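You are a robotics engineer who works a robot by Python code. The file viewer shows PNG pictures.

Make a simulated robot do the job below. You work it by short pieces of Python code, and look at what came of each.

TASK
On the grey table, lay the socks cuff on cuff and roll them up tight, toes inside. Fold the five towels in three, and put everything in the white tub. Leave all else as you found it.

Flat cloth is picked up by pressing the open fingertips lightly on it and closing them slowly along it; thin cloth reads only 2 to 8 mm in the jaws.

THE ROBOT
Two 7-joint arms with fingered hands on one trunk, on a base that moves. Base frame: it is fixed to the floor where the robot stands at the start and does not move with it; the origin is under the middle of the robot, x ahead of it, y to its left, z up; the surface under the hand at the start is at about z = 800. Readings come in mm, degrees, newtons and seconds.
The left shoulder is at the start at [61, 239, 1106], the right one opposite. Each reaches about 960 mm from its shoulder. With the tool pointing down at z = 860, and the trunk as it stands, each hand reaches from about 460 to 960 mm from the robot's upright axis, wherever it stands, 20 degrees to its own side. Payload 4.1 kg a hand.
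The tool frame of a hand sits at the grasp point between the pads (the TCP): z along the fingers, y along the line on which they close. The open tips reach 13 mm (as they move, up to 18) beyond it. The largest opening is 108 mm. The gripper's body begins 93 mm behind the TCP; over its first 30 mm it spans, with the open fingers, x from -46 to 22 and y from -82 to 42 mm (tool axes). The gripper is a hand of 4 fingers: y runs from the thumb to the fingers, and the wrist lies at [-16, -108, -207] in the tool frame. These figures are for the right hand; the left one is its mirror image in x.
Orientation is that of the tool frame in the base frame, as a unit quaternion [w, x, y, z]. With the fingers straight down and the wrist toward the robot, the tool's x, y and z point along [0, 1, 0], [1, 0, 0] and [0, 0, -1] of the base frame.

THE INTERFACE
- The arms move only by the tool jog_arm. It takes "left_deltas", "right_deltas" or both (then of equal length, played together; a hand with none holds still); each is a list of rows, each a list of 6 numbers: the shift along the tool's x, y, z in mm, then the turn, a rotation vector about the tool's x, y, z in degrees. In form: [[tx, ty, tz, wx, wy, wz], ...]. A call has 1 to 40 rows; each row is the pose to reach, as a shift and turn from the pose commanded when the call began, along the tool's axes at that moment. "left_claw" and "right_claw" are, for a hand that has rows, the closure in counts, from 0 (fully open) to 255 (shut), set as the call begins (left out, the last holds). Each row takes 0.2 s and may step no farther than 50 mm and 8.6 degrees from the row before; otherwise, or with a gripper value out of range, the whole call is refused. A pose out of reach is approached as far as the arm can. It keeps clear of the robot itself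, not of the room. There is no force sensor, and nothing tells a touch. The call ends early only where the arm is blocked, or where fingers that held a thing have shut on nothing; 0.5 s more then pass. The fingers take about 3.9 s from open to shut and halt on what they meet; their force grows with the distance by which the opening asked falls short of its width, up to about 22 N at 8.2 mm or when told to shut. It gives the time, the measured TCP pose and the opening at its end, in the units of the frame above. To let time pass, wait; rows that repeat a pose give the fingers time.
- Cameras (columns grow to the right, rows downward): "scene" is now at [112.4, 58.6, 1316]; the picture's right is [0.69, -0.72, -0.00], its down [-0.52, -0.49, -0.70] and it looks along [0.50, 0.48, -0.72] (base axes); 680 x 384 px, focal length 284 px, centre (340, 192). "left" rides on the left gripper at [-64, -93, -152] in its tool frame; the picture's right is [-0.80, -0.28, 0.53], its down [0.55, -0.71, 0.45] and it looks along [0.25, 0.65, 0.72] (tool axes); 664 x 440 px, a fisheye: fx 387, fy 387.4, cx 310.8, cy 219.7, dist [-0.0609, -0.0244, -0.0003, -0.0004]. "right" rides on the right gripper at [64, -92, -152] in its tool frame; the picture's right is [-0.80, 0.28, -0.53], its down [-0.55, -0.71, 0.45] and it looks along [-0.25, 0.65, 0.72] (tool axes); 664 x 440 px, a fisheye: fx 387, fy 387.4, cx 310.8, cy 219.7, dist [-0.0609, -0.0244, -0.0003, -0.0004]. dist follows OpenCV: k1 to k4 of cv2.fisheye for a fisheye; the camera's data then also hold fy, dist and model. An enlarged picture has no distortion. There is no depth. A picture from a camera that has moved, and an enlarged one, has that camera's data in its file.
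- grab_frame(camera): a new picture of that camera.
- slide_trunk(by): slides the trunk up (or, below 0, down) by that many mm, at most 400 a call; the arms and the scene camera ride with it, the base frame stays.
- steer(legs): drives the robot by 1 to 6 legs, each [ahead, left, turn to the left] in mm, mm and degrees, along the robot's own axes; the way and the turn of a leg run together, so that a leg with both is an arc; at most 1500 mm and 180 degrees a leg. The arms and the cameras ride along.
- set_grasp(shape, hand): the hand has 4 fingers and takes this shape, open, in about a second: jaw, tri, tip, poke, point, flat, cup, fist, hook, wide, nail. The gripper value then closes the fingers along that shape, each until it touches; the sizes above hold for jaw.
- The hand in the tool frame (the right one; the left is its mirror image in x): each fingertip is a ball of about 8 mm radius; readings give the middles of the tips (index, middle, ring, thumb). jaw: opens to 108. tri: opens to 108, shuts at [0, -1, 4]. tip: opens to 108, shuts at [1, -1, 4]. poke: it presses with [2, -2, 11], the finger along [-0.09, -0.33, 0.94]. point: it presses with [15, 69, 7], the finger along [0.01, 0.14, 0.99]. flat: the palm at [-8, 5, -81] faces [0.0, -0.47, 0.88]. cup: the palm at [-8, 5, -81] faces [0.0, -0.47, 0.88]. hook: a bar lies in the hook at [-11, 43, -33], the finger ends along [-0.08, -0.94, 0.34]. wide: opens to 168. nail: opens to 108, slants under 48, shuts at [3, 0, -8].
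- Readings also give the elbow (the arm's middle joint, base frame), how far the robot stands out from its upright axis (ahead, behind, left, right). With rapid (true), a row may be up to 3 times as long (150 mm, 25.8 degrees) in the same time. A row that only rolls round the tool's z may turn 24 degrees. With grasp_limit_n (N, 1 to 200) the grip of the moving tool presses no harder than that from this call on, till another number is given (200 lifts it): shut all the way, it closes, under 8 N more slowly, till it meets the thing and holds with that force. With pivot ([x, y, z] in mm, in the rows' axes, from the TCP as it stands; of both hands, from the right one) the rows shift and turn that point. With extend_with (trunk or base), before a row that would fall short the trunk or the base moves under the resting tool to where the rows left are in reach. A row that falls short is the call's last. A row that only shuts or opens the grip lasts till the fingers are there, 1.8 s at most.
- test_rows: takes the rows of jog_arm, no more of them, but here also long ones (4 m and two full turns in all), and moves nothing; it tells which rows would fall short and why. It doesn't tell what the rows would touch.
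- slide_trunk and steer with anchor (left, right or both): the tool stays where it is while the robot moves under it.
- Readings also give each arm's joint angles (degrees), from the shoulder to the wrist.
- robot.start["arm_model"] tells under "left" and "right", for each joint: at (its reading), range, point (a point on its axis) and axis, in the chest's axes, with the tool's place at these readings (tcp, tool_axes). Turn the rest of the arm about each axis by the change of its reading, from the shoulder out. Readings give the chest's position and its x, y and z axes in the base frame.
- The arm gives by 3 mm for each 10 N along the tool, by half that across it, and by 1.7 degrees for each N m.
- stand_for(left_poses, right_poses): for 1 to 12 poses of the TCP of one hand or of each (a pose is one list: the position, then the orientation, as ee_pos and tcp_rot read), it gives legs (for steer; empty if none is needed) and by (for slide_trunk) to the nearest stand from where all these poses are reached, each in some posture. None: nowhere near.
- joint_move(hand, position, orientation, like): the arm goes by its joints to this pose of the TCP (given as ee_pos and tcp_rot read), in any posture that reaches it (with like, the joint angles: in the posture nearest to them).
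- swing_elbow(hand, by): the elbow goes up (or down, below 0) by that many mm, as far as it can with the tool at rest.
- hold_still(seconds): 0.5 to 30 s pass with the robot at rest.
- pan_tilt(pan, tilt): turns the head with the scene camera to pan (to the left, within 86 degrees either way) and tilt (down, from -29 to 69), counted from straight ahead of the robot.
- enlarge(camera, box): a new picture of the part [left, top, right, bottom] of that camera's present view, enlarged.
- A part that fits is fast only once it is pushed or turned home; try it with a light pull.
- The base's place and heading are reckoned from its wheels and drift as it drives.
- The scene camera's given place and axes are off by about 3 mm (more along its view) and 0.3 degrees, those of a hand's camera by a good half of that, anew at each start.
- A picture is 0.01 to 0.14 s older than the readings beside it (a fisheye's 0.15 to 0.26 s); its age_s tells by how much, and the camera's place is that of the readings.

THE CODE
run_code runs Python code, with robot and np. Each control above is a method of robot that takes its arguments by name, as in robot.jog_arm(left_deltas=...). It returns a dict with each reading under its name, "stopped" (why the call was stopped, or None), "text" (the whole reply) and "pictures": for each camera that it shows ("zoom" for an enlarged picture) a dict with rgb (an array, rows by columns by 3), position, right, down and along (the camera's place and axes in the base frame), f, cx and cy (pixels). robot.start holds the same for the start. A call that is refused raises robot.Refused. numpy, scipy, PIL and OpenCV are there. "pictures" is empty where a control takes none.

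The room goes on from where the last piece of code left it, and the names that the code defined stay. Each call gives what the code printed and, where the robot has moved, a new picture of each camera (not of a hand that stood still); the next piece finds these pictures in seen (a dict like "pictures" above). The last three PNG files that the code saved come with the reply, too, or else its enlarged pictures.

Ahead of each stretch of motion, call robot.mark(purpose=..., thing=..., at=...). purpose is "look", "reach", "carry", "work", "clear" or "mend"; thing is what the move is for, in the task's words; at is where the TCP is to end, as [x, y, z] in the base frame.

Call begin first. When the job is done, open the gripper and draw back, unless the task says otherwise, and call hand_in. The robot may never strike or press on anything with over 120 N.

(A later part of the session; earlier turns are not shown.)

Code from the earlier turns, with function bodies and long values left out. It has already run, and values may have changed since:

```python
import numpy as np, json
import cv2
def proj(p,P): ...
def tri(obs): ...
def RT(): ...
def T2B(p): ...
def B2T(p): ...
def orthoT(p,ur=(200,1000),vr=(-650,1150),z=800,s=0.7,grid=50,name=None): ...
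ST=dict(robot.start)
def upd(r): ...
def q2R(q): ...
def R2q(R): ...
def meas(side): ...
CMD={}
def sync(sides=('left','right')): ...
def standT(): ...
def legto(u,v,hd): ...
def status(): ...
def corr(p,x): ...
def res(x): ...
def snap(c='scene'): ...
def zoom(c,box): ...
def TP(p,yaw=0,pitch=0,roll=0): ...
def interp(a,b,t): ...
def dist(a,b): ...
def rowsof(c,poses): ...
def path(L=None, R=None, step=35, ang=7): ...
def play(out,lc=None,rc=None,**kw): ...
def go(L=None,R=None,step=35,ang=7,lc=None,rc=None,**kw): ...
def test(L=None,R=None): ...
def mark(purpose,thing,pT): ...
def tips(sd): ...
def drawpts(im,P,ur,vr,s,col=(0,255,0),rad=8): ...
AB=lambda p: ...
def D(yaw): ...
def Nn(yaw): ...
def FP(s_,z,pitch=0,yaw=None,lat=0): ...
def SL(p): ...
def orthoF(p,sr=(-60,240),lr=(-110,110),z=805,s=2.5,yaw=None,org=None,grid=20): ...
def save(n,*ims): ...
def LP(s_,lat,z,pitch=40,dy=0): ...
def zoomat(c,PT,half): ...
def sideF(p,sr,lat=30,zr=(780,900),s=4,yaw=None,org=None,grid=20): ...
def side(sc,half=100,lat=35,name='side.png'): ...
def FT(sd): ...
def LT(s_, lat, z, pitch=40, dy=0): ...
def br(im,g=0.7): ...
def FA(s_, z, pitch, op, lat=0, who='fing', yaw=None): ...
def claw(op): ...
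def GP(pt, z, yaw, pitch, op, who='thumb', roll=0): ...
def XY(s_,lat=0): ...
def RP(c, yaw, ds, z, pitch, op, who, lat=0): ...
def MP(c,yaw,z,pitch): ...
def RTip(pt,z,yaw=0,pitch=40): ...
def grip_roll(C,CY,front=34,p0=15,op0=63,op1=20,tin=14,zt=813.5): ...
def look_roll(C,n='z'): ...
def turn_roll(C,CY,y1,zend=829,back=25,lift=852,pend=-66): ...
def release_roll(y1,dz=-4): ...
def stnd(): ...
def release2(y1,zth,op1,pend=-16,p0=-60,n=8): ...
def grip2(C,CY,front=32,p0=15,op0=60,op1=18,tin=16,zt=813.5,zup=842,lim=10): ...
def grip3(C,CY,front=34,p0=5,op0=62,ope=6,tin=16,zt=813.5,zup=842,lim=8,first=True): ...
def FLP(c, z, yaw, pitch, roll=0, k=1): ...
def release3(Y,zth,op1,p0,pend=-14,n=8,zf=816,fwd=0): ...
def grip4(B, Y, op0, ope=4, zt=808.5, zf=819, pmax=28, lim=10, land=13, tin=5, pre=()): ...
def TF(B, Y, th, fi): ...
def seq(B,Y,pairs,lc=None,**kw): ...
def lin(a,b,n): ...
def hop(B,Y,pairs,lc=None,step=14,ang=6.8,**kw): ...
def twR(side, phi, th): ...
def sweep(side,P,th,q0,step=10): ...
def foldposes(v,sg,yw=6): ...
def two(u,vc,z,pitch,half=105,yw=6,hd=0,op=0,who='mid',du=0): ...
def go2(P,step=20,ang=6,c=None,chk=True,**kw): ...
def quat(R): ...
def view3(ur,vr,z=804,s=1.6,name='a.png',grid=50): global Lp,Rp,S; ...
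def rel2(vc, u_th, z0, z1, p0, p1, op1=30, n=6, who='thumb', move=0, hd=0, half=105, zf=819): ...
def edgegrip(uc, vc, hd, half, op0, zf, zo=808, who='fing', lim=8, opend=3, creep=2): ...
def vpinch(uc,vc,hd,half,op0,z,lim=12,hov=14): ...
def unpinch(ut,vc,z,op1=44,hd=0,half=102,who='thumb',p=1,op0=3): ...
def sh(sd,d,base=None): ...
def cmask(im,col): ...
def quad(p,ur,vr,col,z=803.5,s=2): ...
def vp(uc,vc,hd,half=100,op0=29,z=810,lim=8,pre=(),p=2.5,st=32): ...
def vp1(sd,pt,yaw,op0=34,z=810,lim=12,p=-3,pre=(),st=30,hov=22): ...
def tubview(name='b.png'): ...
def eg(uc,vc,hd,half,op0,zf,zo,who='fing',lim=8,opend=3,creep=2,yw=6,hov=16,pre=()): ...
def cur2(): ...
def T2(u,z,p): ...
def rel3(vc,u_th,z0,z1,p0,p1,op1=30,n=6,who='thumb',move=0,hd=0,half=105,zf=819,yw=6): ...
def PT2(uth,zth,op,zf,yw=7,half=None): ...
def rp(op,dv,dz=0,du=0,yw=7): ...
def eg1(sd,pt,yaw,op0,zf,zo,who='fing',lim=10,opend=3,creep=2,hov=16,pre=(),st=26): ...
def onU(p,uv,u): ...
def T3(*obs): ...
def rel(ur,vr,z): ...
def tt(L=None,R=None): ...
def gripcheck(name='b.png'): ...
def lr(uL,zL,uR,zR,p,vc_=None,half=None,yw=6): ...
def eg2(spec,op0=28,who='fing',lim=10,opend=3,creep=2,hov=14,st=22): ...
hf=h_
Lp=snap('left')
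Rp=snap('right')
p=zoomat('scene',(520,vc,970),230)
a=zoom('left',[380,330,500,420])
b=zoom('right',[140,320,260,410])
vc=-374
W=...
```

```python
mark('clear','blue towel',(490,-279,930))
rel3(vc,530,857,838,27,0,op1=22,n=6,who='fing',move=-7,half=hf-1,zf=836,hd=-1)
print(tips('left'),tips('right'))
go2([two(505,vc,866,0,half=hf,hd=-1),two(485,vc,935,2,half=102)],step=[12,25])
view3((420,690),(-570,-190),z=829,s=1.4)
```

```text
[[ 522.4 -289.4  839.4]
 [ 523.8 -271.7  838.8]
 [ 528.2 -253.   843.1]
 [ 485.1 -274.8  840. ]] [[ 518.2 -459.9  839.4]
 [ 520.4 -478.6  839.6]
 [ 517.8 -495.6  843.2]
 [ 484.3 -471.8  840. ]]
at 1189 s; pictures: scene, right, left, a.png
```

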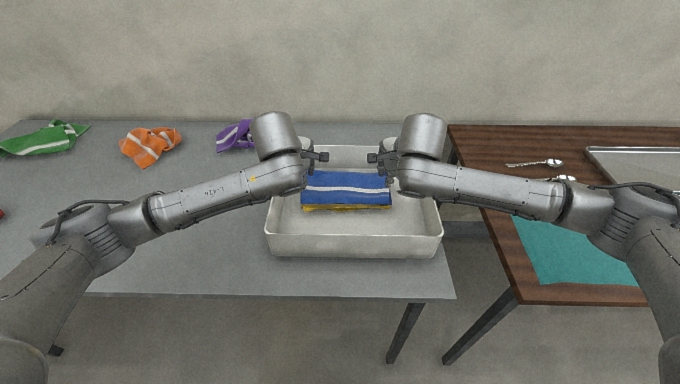

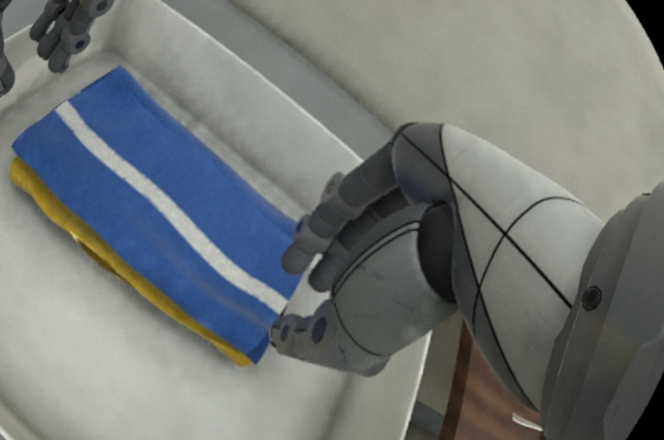

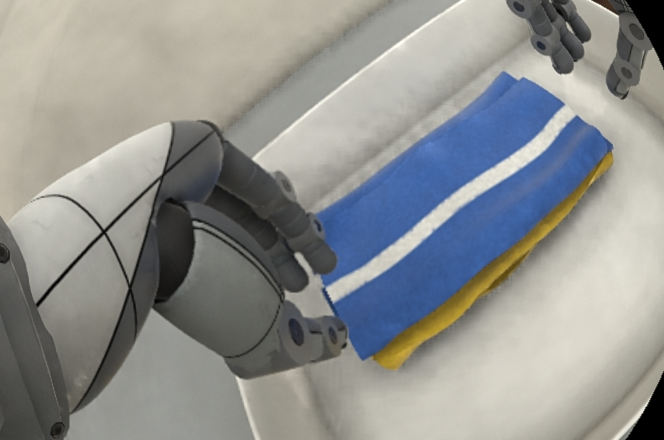

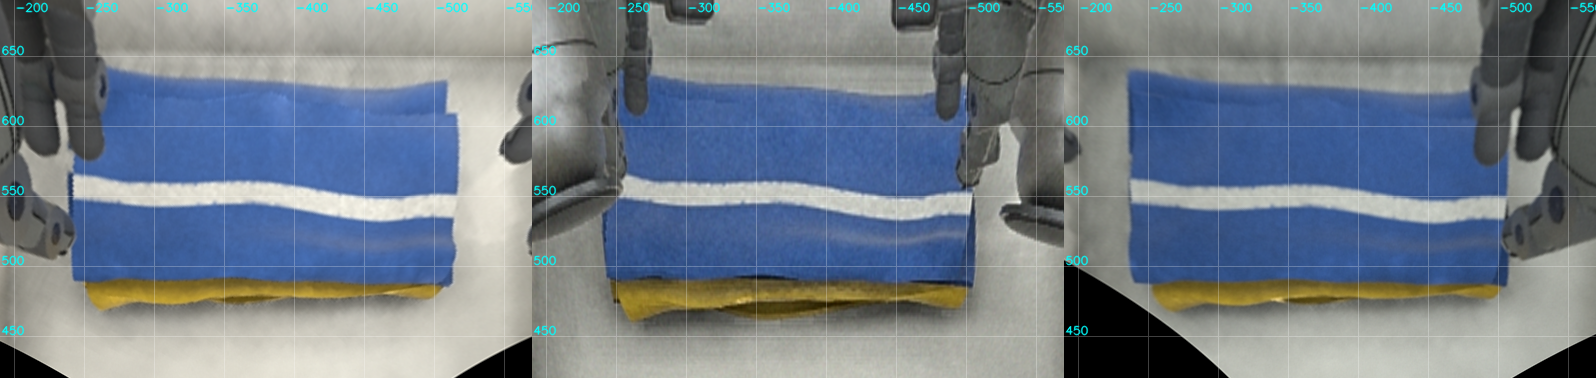

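```python
mark('reach','purple towel',(750,80,830))
upd(robot.steer(legs=[legto(-75,60,0)])); sync(); status()
S=zoomat('scene',(835,50,810),170); Lz=zoomat('left',(835,50,810),150); Rz=zoomat('right',(835,50,810),150)
save('a.png',br(Lz['rgb']),br(Rz['rgb'])); save('b.png',cv2.resize(br(S['rgb']),None,fx=1.5,fy=1.5,interpolation=cv2.INTER_CUBIC))
save('c.png',*[orthoT(p,(700,970),(-110,190),z=808,s=1.7) for p in (Lz,S,Rz)])
```

```text
t 1191.3 stand [-76.   58.   -0.5] chest z 1231.1 out [720.0, 290.0, 480.0, 510.0]
left [587.8 145.5 939.3] yaw -6 pitch 2 open 23.2 cmd-err [0. 0. 0.] q [ 51.  37. -56. 112.  28. -85.  67.] elb [ 309.  463. 1060.]
right [586.3 -59.4 938.8] yaw 5 pitch 2 open 21.6 cmd-err [0. 0. 0.] q [ 55.  46. -64. 114.  32. -79.  73.] elb [ 306. -382. 1106.]
at 1191 s; pictures: scene, right, left, a.png, b.png, c.png
```

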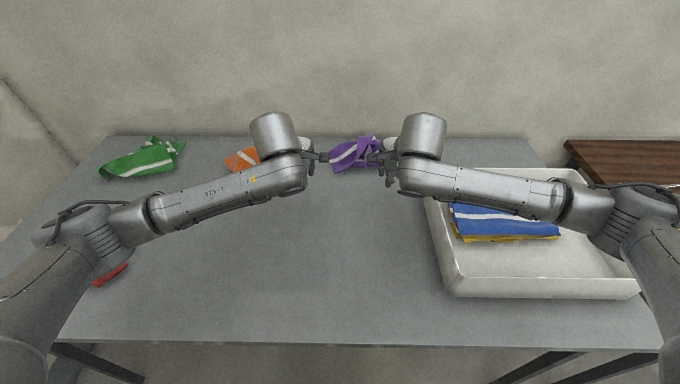

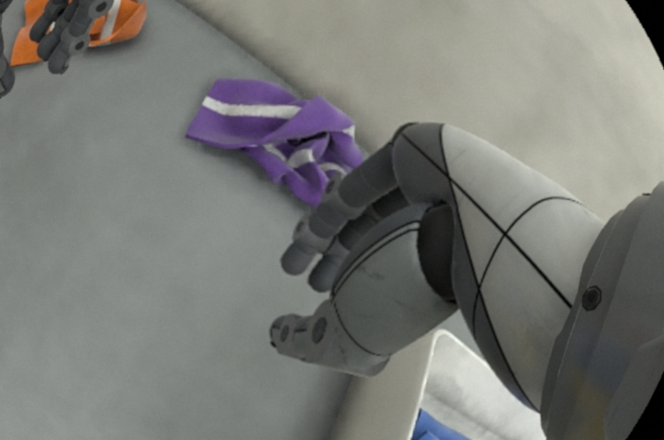

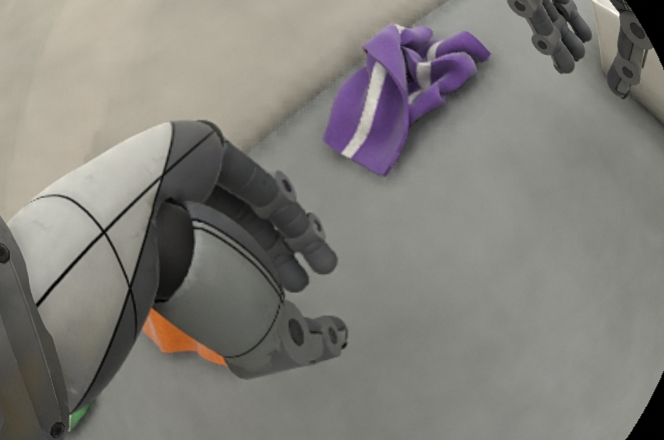

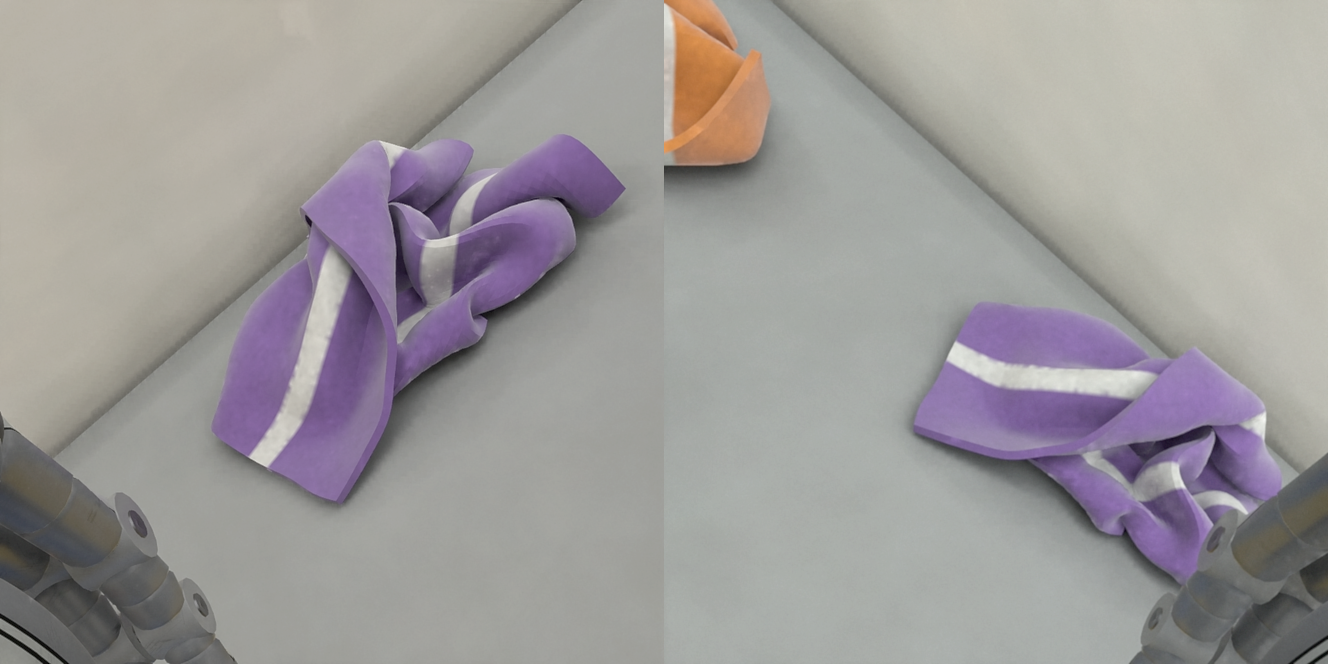

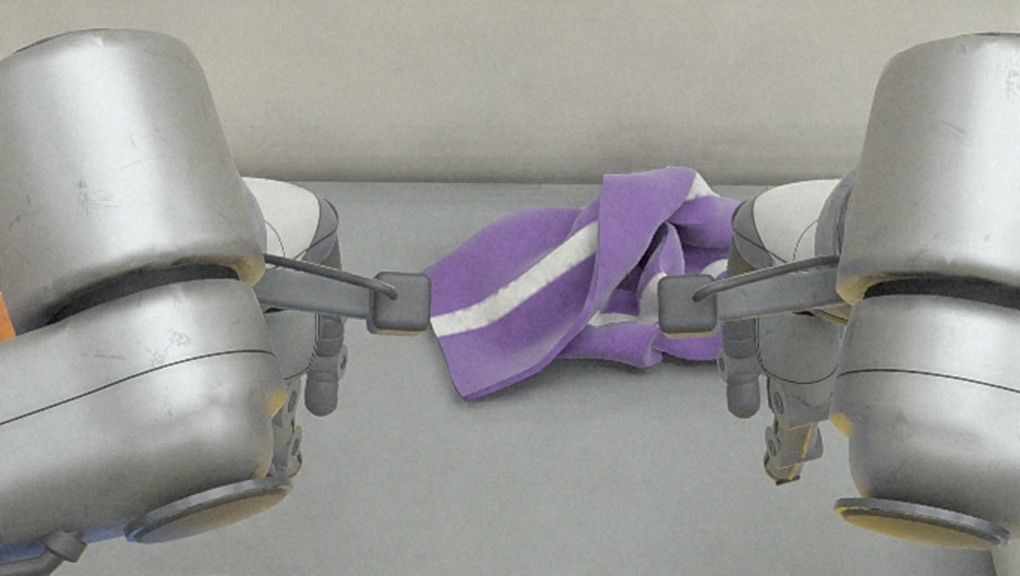

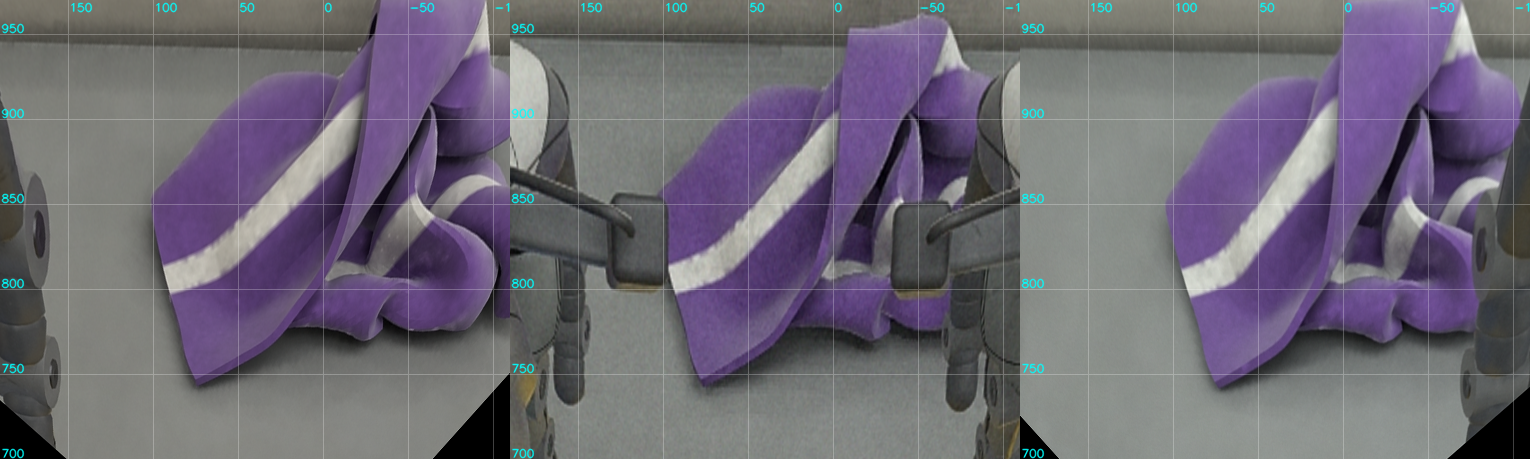

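```python
print('A',T3((Lz,(340,501)),(Rz,(251,430))))
print('B',T3((Lz,(302,208)),(Rz,(531,347))))
print('B-side stripe',T3((Lz,(380,141)),(Rz,(599,411))))
print('A-side stripe',T3((Lz,(258,463)),(Rz,(286,351))))
Lb=zoom('left',[345,5,445,105]); Rb=zoom('right',[270,75,370,175]); save('a.png',br(Lb['rgb'],0.6),br(Rb['rgb'],0.6))
print(ST['stands out'])
```

```text
A (array([745.6,  73.8, 806.3]), array([0.6, 0.6]))
B (array([854.4,  -3.9, 874.4]), array([0.2, 0.2]))
B-side stripe (array([861.8, -54.5, 868.6]), array([0.4, 0.4]))
A-side stripe (array([802.3,  92.4, 809.1]), array([0.6, 0.6]))
[720.0, 290.0, 480.0, 510.0]
at 1191 s; pictures: a.png
```

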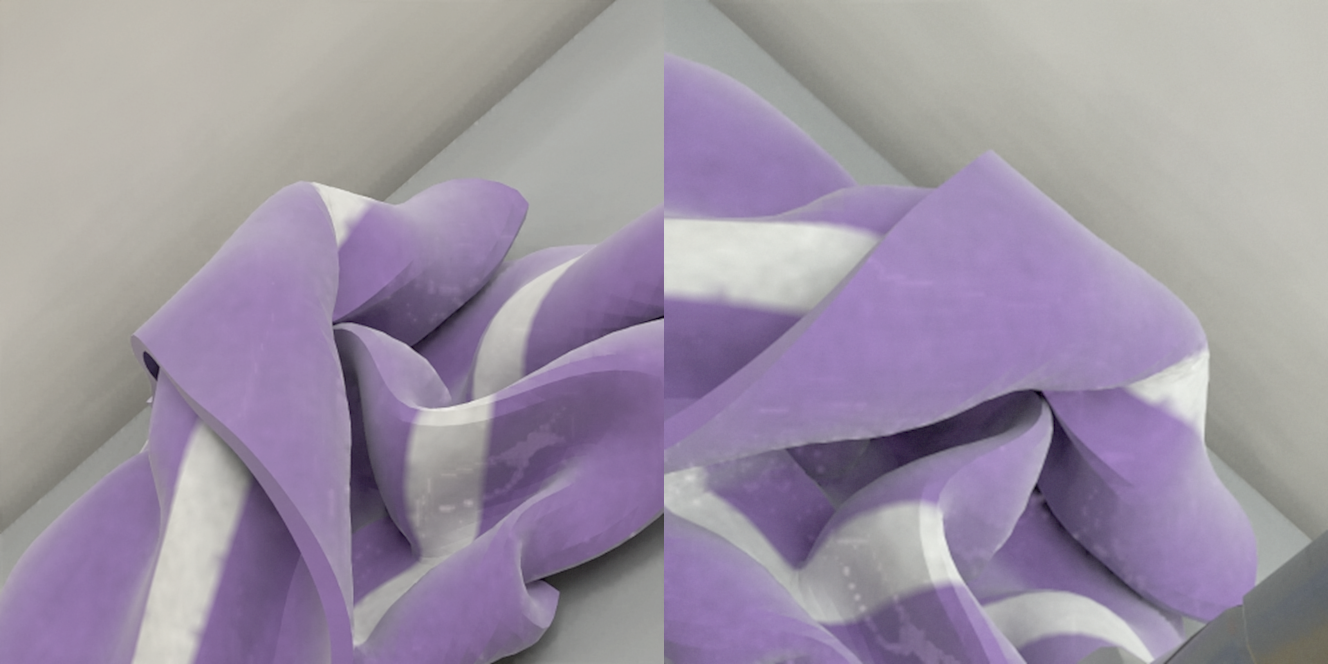

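```python
mark('reach','purple towel',(772,60,812))
Rw=[TP((600,-120,960),12,2)]
pre=GP((770,66),870,16,6,34,'fing')
go(L=[pre],R=Rw,step=32,lc=claw(34))
Lz=zoomat('left',(765,55,808),70); save('a.png',br(Lz['rgb'],0.6),orthoT(Lz,(700,860),(-20,140),z=806,s=4,grid=20))
```

```text
at 1194 s; pictures: scene, right, left, a.png
```

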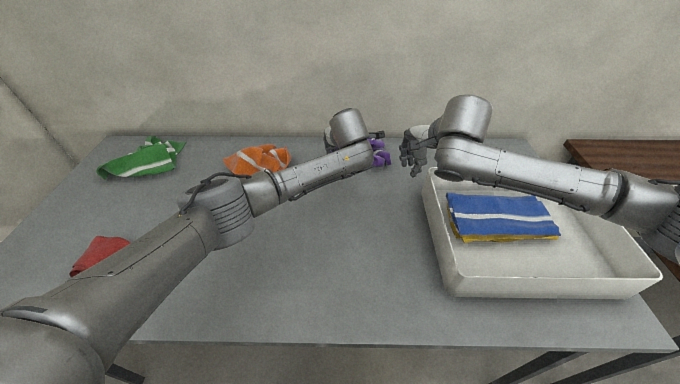

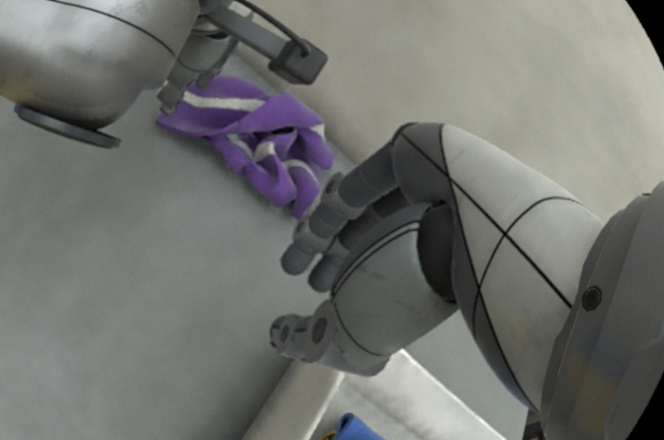

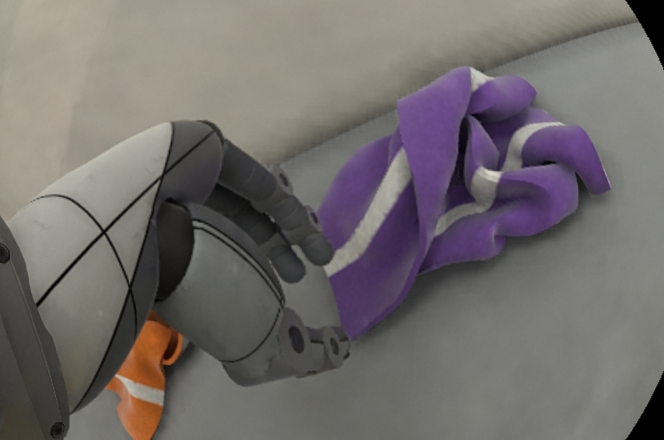

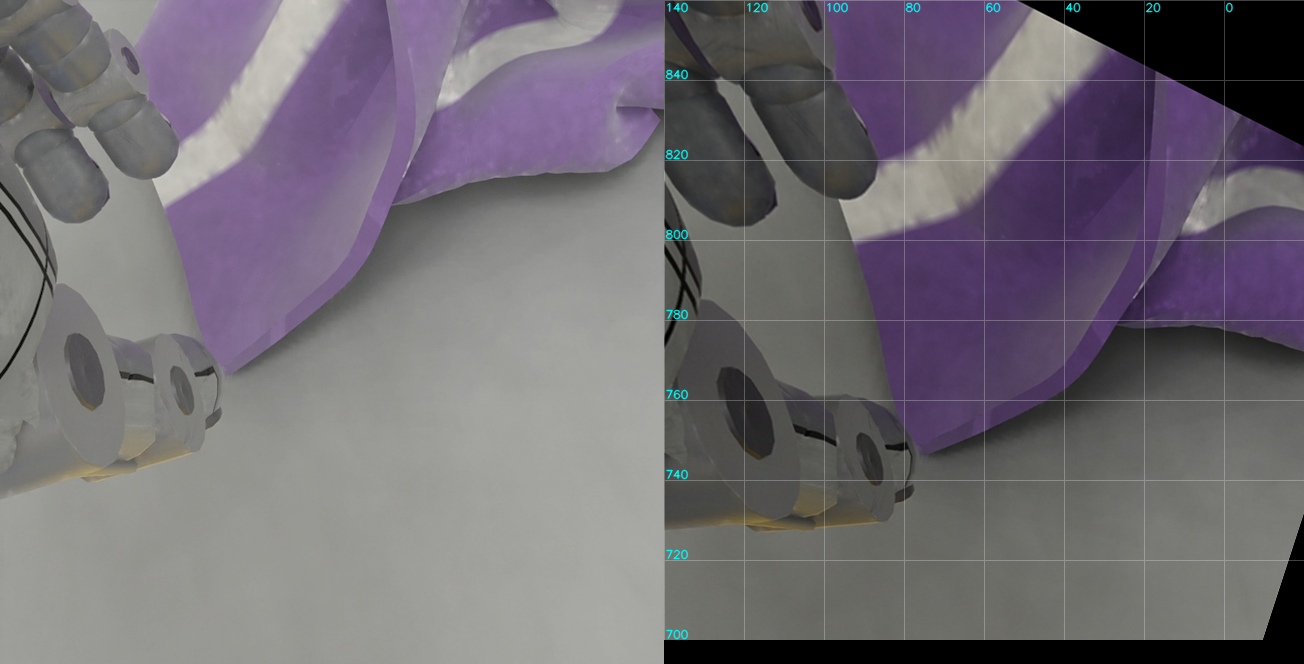

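```python
eg1('left',(780,62),19,26,810.5,807.3,lim=12,hov=14)
a=zoom('left',[230,190,470,420]); save('a.png',br(a['rgb'],0.55))
```

```text
down 25.2 [[781.8  52.6 813.4]
 [776.8  70.7 813. ]
 [745.   48.9 809.7]]
shut 0.0 [[776.2  50.  812.7]
 [772.   67.9 813. ]
 [760.4  53.2 810.8]]
at 1197 s; pictures: scene, left, a.png
```

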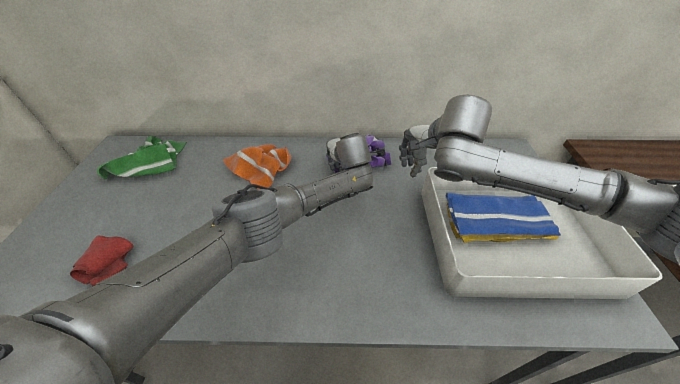

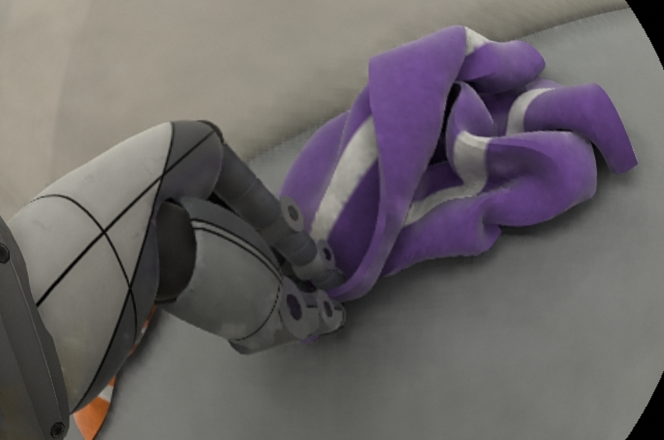

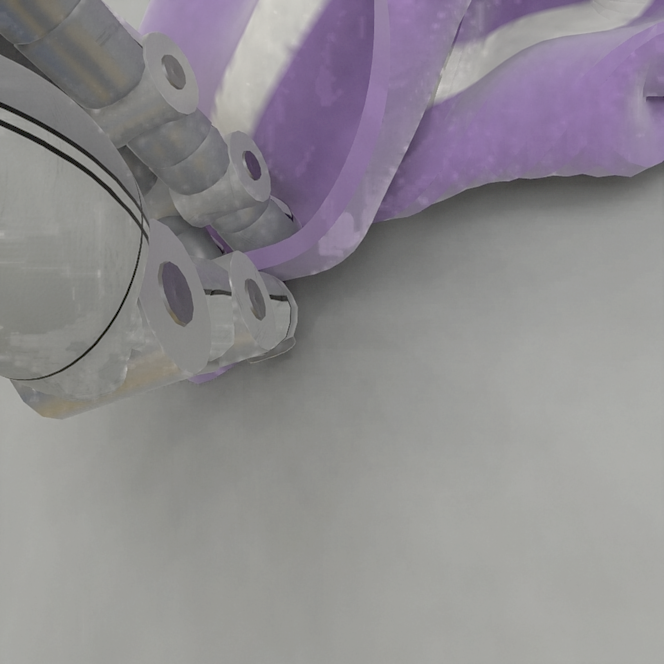

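```python
mark('work','purple towel',(580,175,930))
go(L=[TP((758,60,845),16,20),TP((680,110,905),8,15),TP((580,175,930),0,12)],step=[10,20,22])
S=zoomat('scene',(700,70,840),230); Lz=snap('left'); Rz=zoomat('right',(700,70,840),200)
save('a.png',br(Lz['rgb']),br(Rz['rgb'])); save('b.png',cv2.resize(br(S['rgb']),None,fx=1.5,fy=1.5,interpolation=cv2.INTER_CUBIC))
```

```text
at 1202 s; pictures: scene, left, a.png, b.png
```

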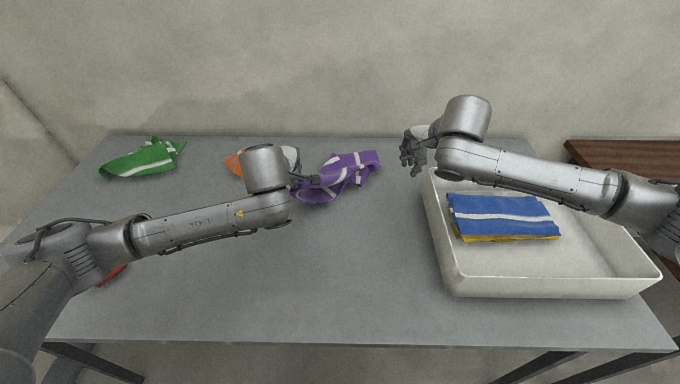

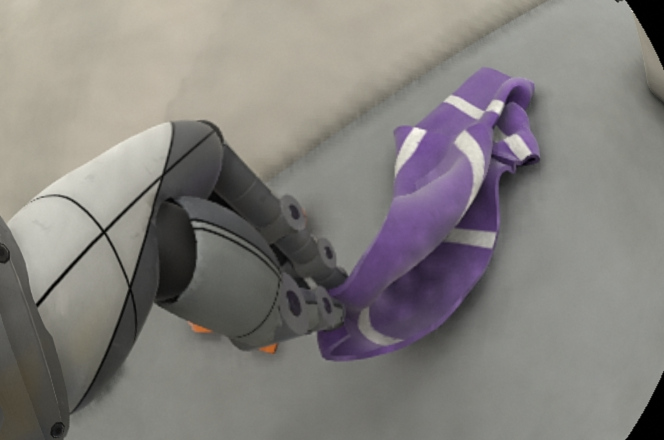

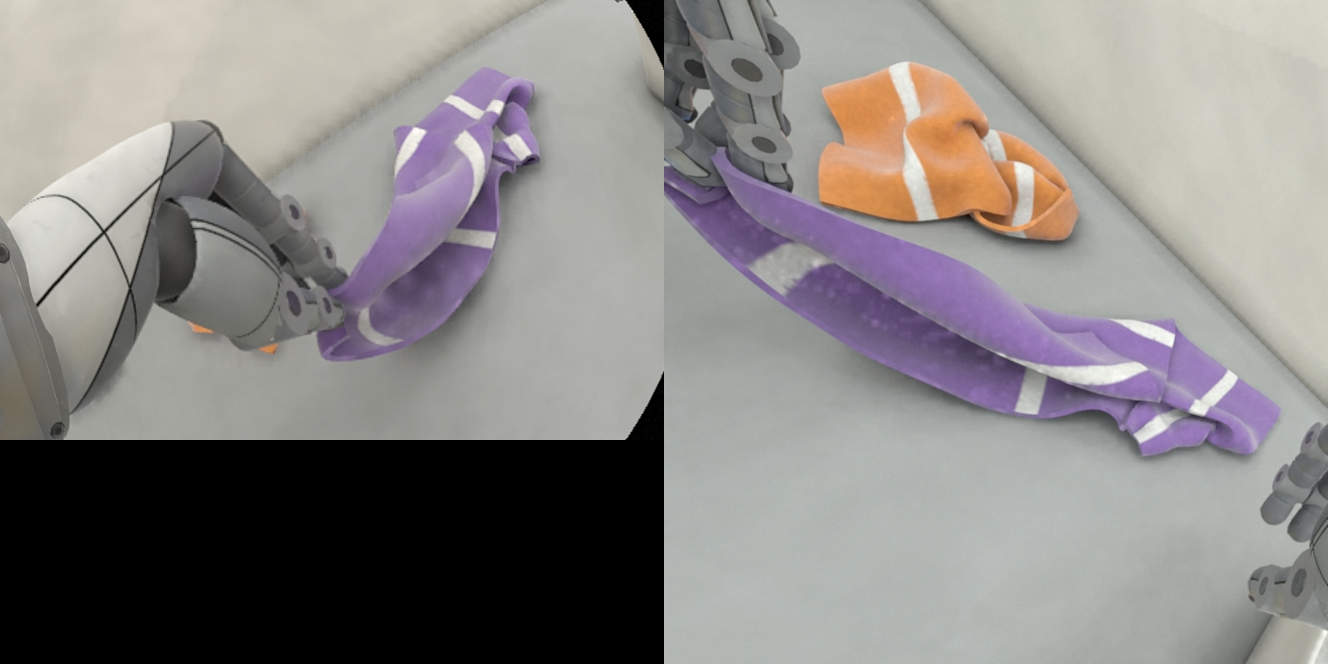

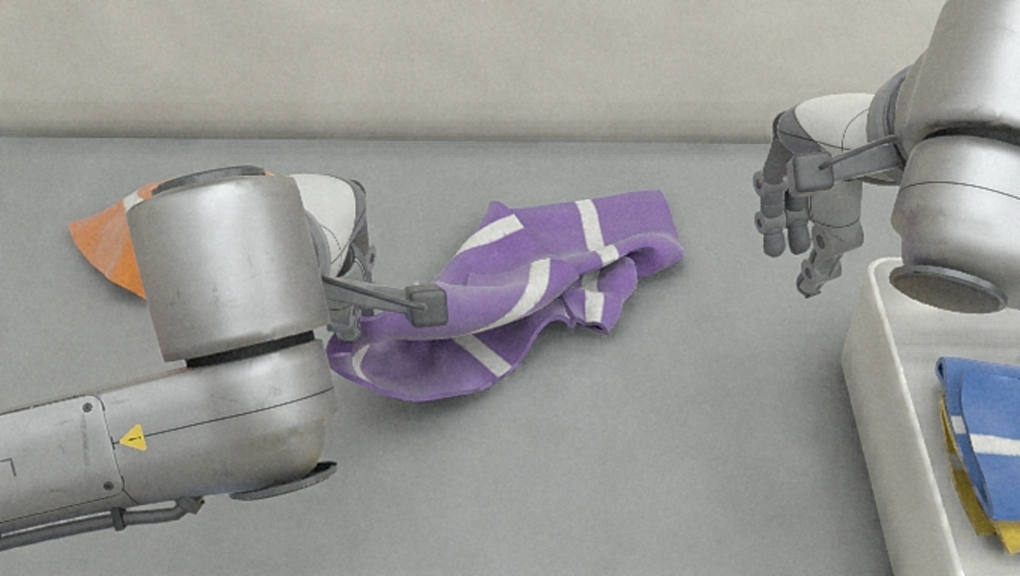

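```python
La=zoom('left',[380,90,510,220]); Ra=zoomat('right',(760,30,840),85); Sa=zoomat('scene',(760,30,840),100)
save('a.png',br(La['rgb'],0.6),br(Ra['rgb'],0.6)); save('b.png',cv2.resize(br(Sa['rgb'],0.6),None,fx=1.5,fy=1.5,interpolation=cv2.INTER_CUBIC))
```

```text
at 1202 s; pictures: a.png, b.png
```

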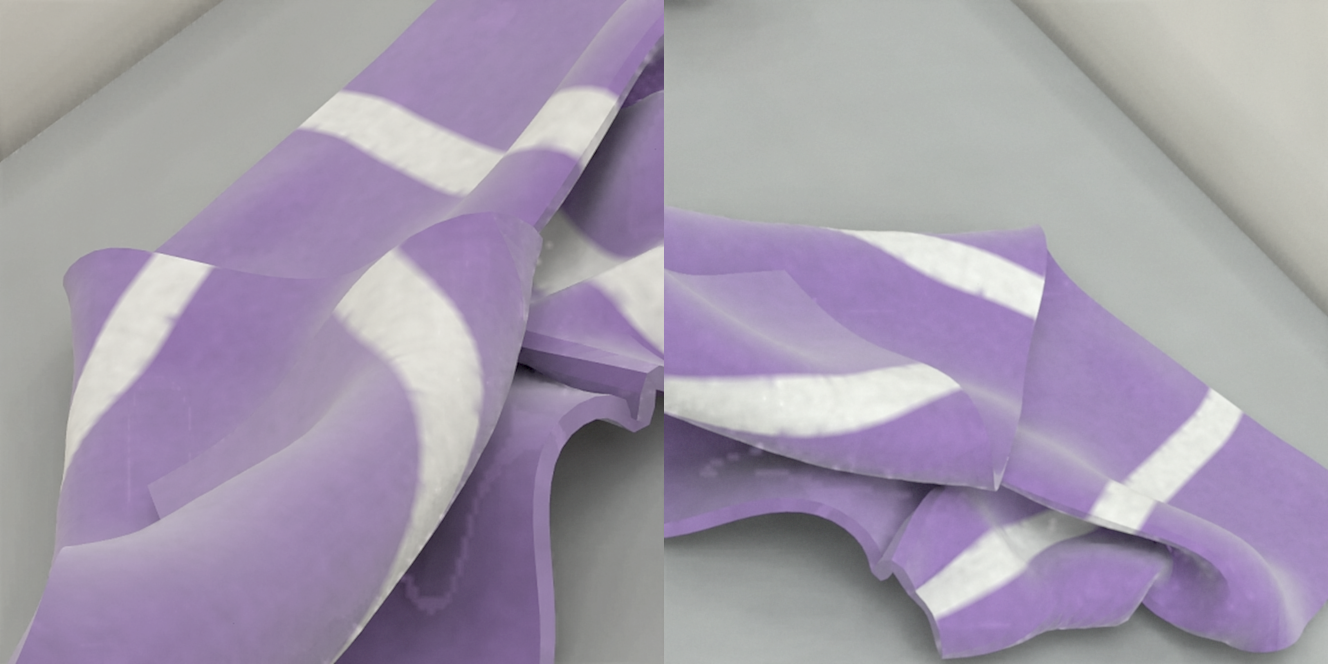

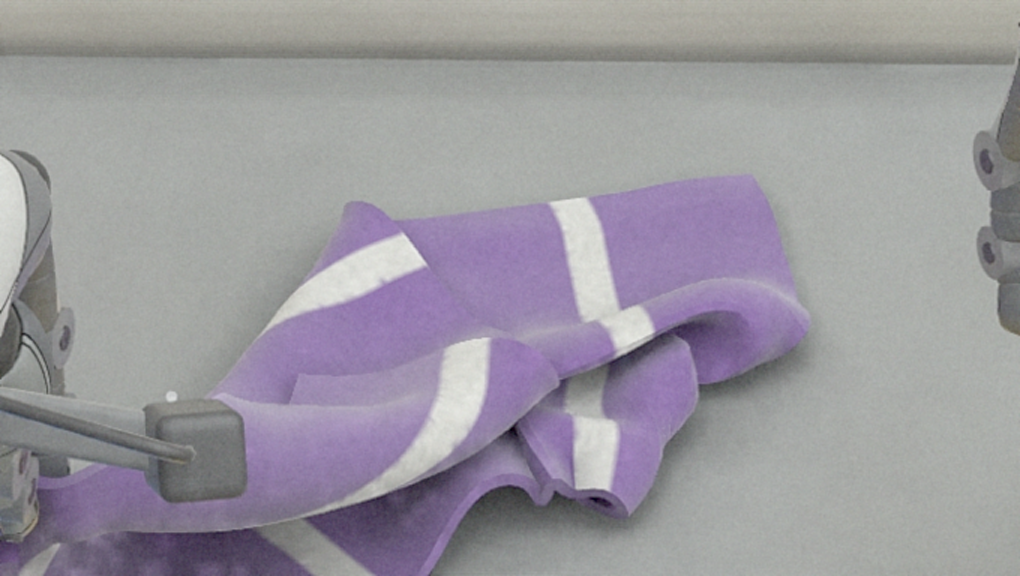

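```python
mark('work','purple towel',(620,90,1275))
Lw=[TP((640,130,1050),-15,8),TP((660,90,1190),-45,5),TP((630,90,1278),-75,5)]
Rw=[TP((600,-140,1000),12,5,0),TP((600,-130,1040),8,5,30),TP((610,-110,1060),4,3,60)]
print(tt(Lw,Rw))
if 'every' in tt(Lw,Rw):
    go(L=Lw,R=Rw,step=24,ang=6,rc=claw(44)); status()
    S=zoomat('scene',(630,90,1040),220); Rz=zoomat('right',(630,80,1040),150)
    save('a.png',br(Rz['rgb'],0.6),br(S['rgb'],0.6))
```

```text
every row is in reach
t 1206.7 stand [-75.9  58.1  -0.5] chest z 1231.8 out [760.0, 290.0, 430.0, 620.0]
left [ 629.9   91.5 1278.4] yaw -75 pitch 5 open 0.0 cmd-err [-0.1  1.5  0.4] q [ 88.  39. -39.  79.  99. -84. -13.] elb [ 380.  407. 1300.]
right [ 609.3 -108.8 1060.9] yaw 9 pitch 6 open 43.2 cmd-err [-0.7  1.2  0.9] q [ 40.  61. -37. 110.  83. -32.  58.] elb [ 211. -478. 1114.]
at 1207 s; pictures: scene, right, left, a.png
```

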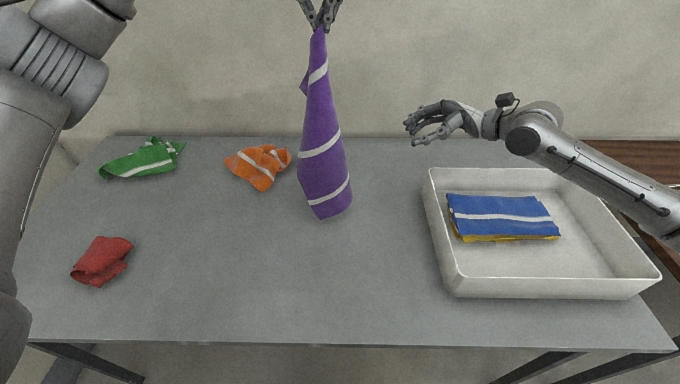

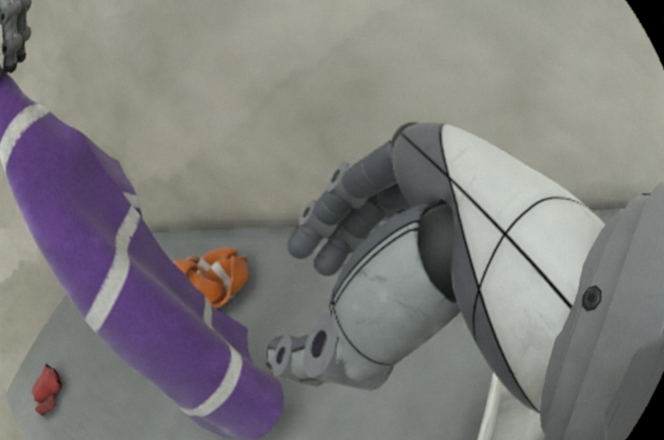

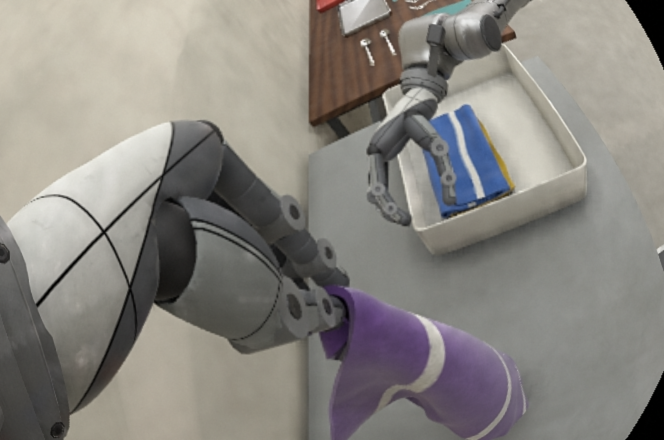

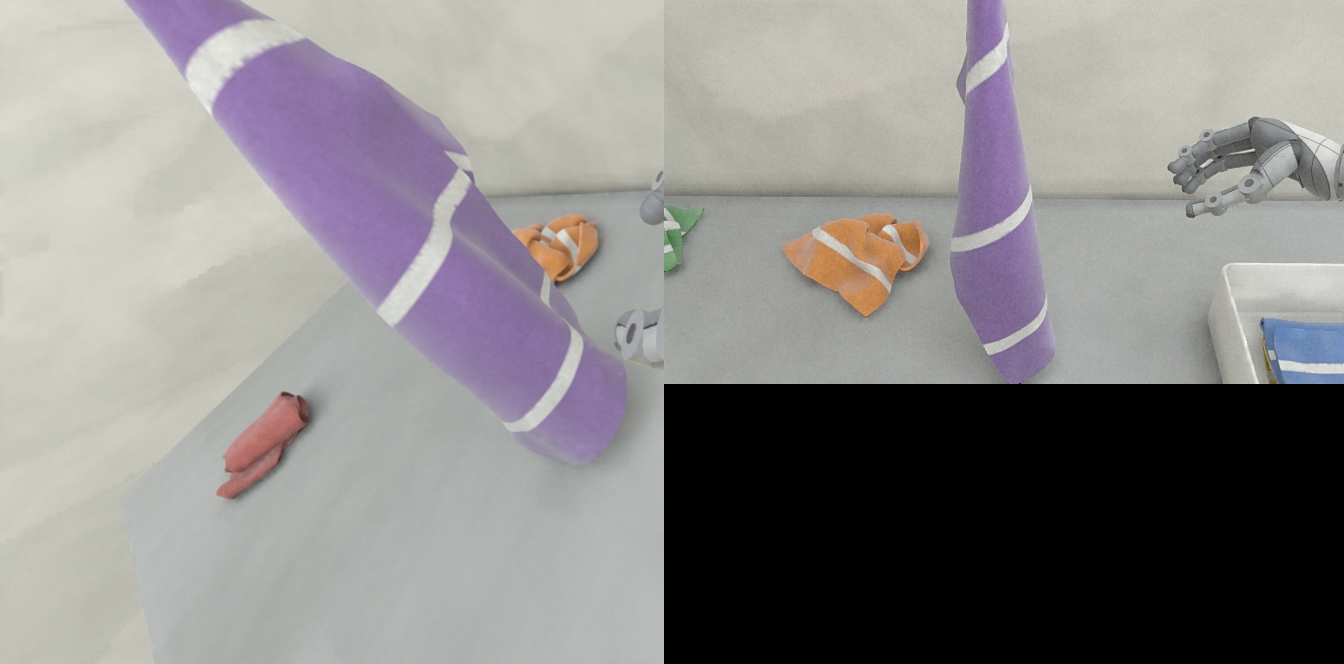

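```python
mark('work','purple towel',(690,60,1280))
for y_ in (55,45,35,25):
    Lw=[TP((660,80,1280),-20,5),TP((690,60,1280),y_,5)]
    t=tt(Lw,None); print(y_,t[:200])
    if 'every' in t: break
if 'every' in t:
    go(L=Lw,step=24,ang=7); status()
    S=zoomat('scene',(690,60,1060),200); Rz=zoomat('right',(690,60,1060),150)
    save('a.png',br(Rz['rgb'],0.6),br(S['rgb'],0.6))
```

```text
55 every row is in reach
t 1212.7 stand [-75.9  58.1  -0.5] chest z 1230.7 out [800.0, 290.0, 310.0, 620.0]
left [ 689.2   60.3 1280.7] yaw 55 pitch 5 open 0.0 cmd-err [-0.8  0.3  0.7] q [ 113.   16.  -80.   52.   72. -110.  105.] elb [ 365.  207. 1393.]
right [ 609.3 -109.  1060.8] yaw 9 pitch 6 open 43.2 cmd-err [-0.7  1.   0.8] q [ 40.  61. -37. 110.  82. -32.  58.] elb [ 212. -477. 1113.]
at 1213 s; pictures: scene, left, a.png
```

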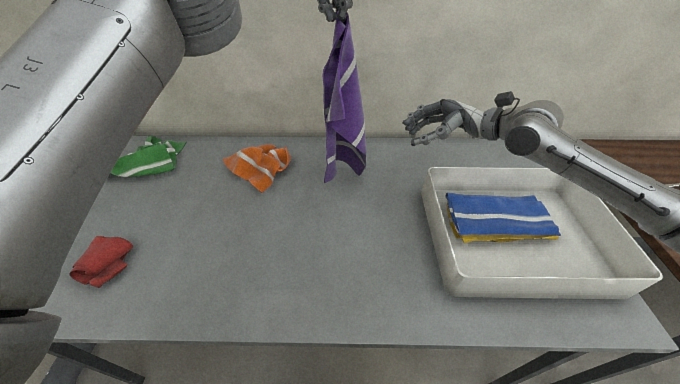

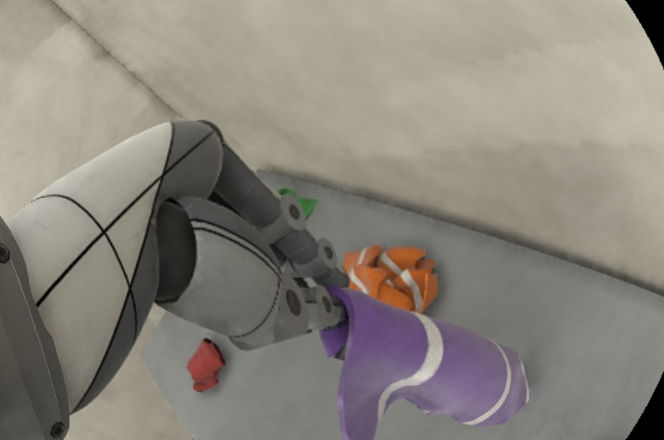

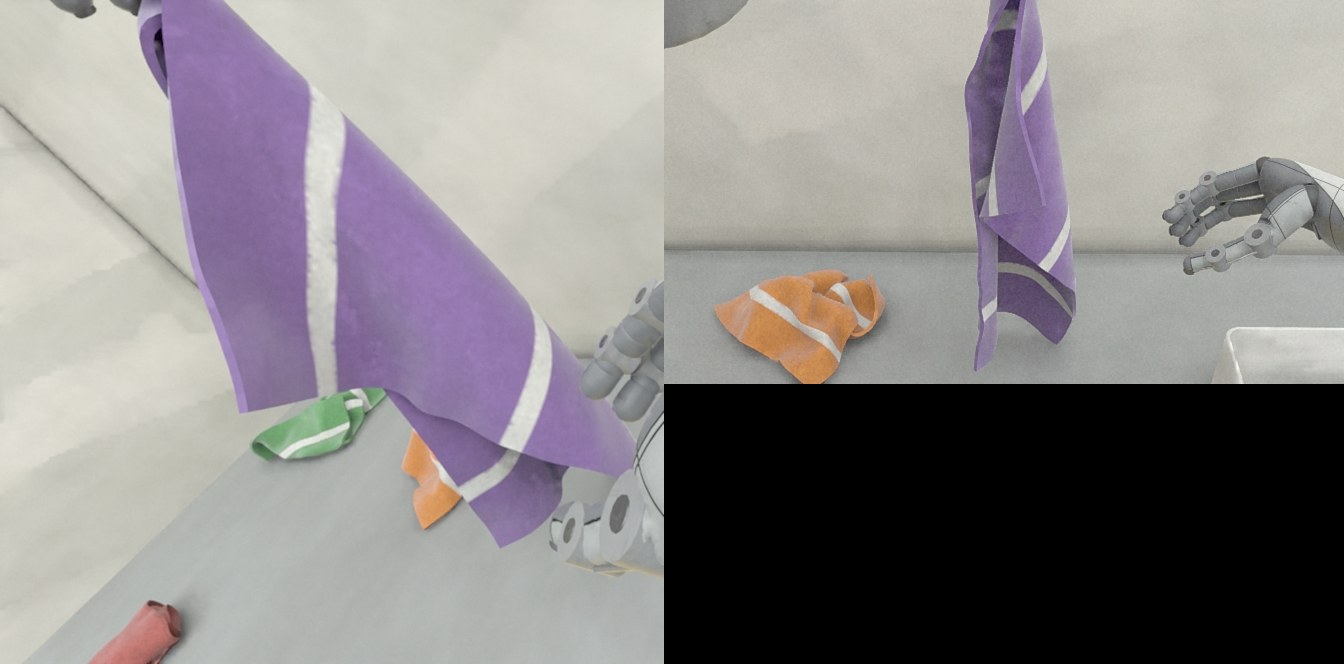

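```python
B_=T3((Rz,(241,412)),(S,(379,211))); s_=T3((Rz,(327,397)),(S,(329,215))); print(B_,s_)
for q in [(370,170),(362,140),(355,110)]:
    best=min(((T3((Rz,uv),(S,q))[1][0],uv,tuple(T3((Rz,uv),(S,q))[0])) for uv in [(231,375),(222,345),(212,315),(203,285),(194,255),(188,225),(183,195),(178,160)])); print(q,best)
print(np.linalg.norm(B_[0]-B2T(meas('left')[0])))
```

```text
(array([ 573.2,   28. , 1117.3]), array([3., 3.])) (array([ 617.7,   70.5, 1082.6]), array([0.6, 0.6]))
(370, 170) (np.float64(1.1), (222, 345), (np.float64(591.0), np.float64(35.2), np.float64(1142.6)))
(362, 140) (np.float64(2.6), (203, 285), (np.float64(605.0), np.float64(41.5), np.float64(1163.3)))
(355, 110) (np.float64(2.0), (194, 255), (np.float64(615.8), np.float64(47.6), np.float64(1178.4)))
202.97444074120452
at 1213 s; pictures: none, as the robot has not moved
```

```python
def frameT(x,z):
    z=np.array(z,float); z/=np.linalg.norm(z); x=np.array(x,float); x-=z*(x@z); x/=np.linalg.norm(x); return RT()@np.c_[x,np.cross(z,x),z]
e1=np.array([0.558,0.26,0.79]); e2=np.array([0.63,0.60,-0.49])
Rg=frameT(e1,(0.56,0.68,-0.47)); G=np.array([596,42,1124.])
zT=RT().T@Rg[:,2]
Rw=[(T2B(G-95*zT+np.array([10,-25,-10])),interp(CMD['right'],(0*G,Rg),0.7)[1]),(T2B(G-70*zT),Rg)]
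t=tt(None,Rw); print(t)
mark('reach','purple towel',G)
if 'every' in t:
    go(R=Rw,step=25,ang=7); status()
    Rz2=zoomat('right',(590,40,1120),75); save('a.png',br(Rz2['rgb'],0.6)); print(proj(Rz2,T2B(B_[0])[None]),proj(Rz2,T2B(s_[0])[None]))
```

```text
every row is in reach
t 1219.0 stand [-75.9  58.1  -0.5] chest z 1231.1 out [800.0, 290.0, 310.0, 470.0]
left [ 689.    59.9 1280.7] yaw 55 pitch 5 open 0.0 cmd-err [-1.  -0.1  0.7] q [ 113.   16.  -80.   51.   72. -110.  105.] elb [ 365.  206. 1393.]
right [ 556.    -5.2 1158. ] yaw -70 pitch -27 open 43.4 cmd-err [-0.7  0.5  1. ] q [  50.   35.  -42.  134.   16. -102.  144.] elb [ 308. -333. 1056.]
[[440.1 297.8]] [[343.7 322.1]]
at 1219 s; pictures: scene, right, a.png
```

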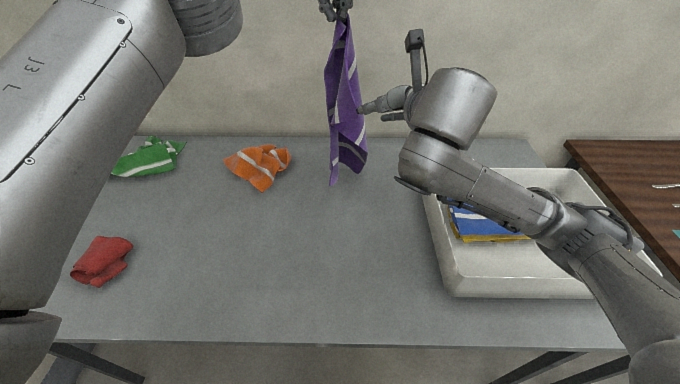

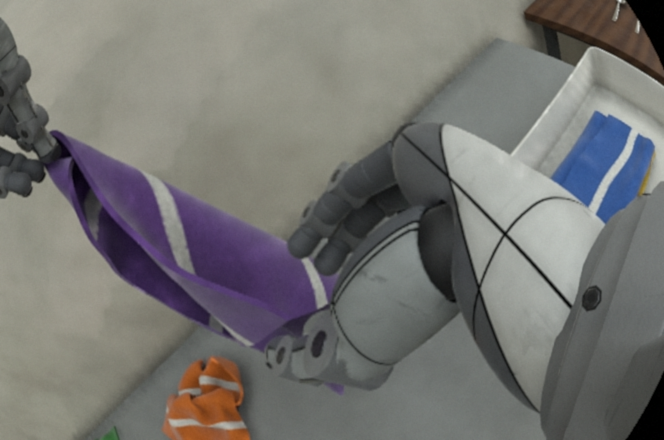

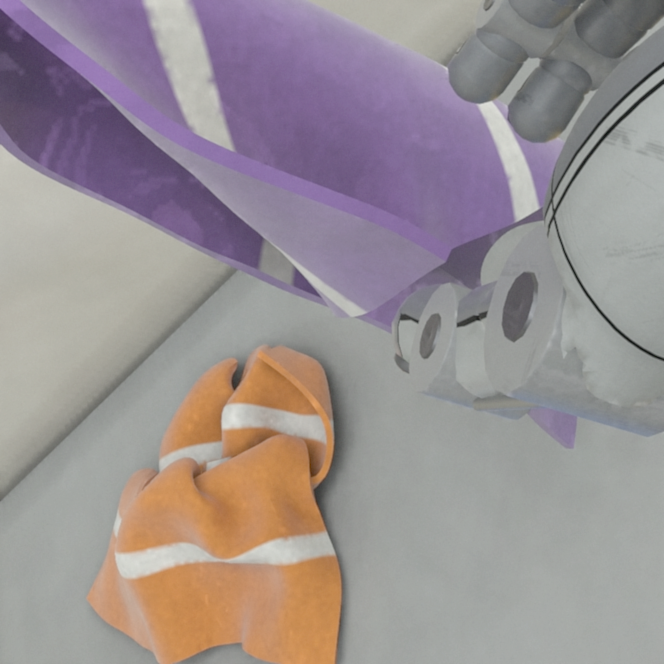

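```python
B2=T3((Rz,(241,412)),(Rz2,(449,254))); s2=T3((Rz,(327,397)),(Rz2,(352,315))); print(B2,s2, T3((S,(379,211)),(Rz2,(449,254))))
pts=[]
for q in [(390,222),(330,199),(250,168)]:
    cand=[(241-(241-203)*t,412-(412-285)*t) for t in np.linspace(0,1.3,27)]
    best=min(((T3((Rz,uv),(Rz2,q))[1][0],tuple(T3((Rz,uv),(Rz2,q))[0])) for uv in cand)); print(q,best); pts.append(best[1])
P,R=meas('right')
for X in [B2[0],s2[0]]+pts: print((R.T@(T2B(X)-P)).round(1))
```

```text
(array([ 573.8,   17.5, 1123.9]), array([1.9, 1.9])) (array([ 616.2,   66.1, 1084.5]), array([0.3, 0.3])) (array([ 595.5,   25.6, 1099. ]), array([0.9, 0.9]))
(390, 222) (np.float64(0.1), (np.float64(583.7), np.float64(21.2), np.float64(1140.4)))
(330, 199) (np.float64(0.6), (np.float64(592.6), np.float64(27.4), np.float64(1151.2)))
(250, 168) (np.float64(0.6), (np.float64(604.5), np.float64(35.3), np.float64(1166.6)))
[-16.3   3.8  41.4]
[-20.4   7.  116.8]
[ 3.3  4.  41.8]
[18.  3. 46.]
[38.4  1.8 50.9]
at 1219 s; pictures: none, as the robot has not moved
```

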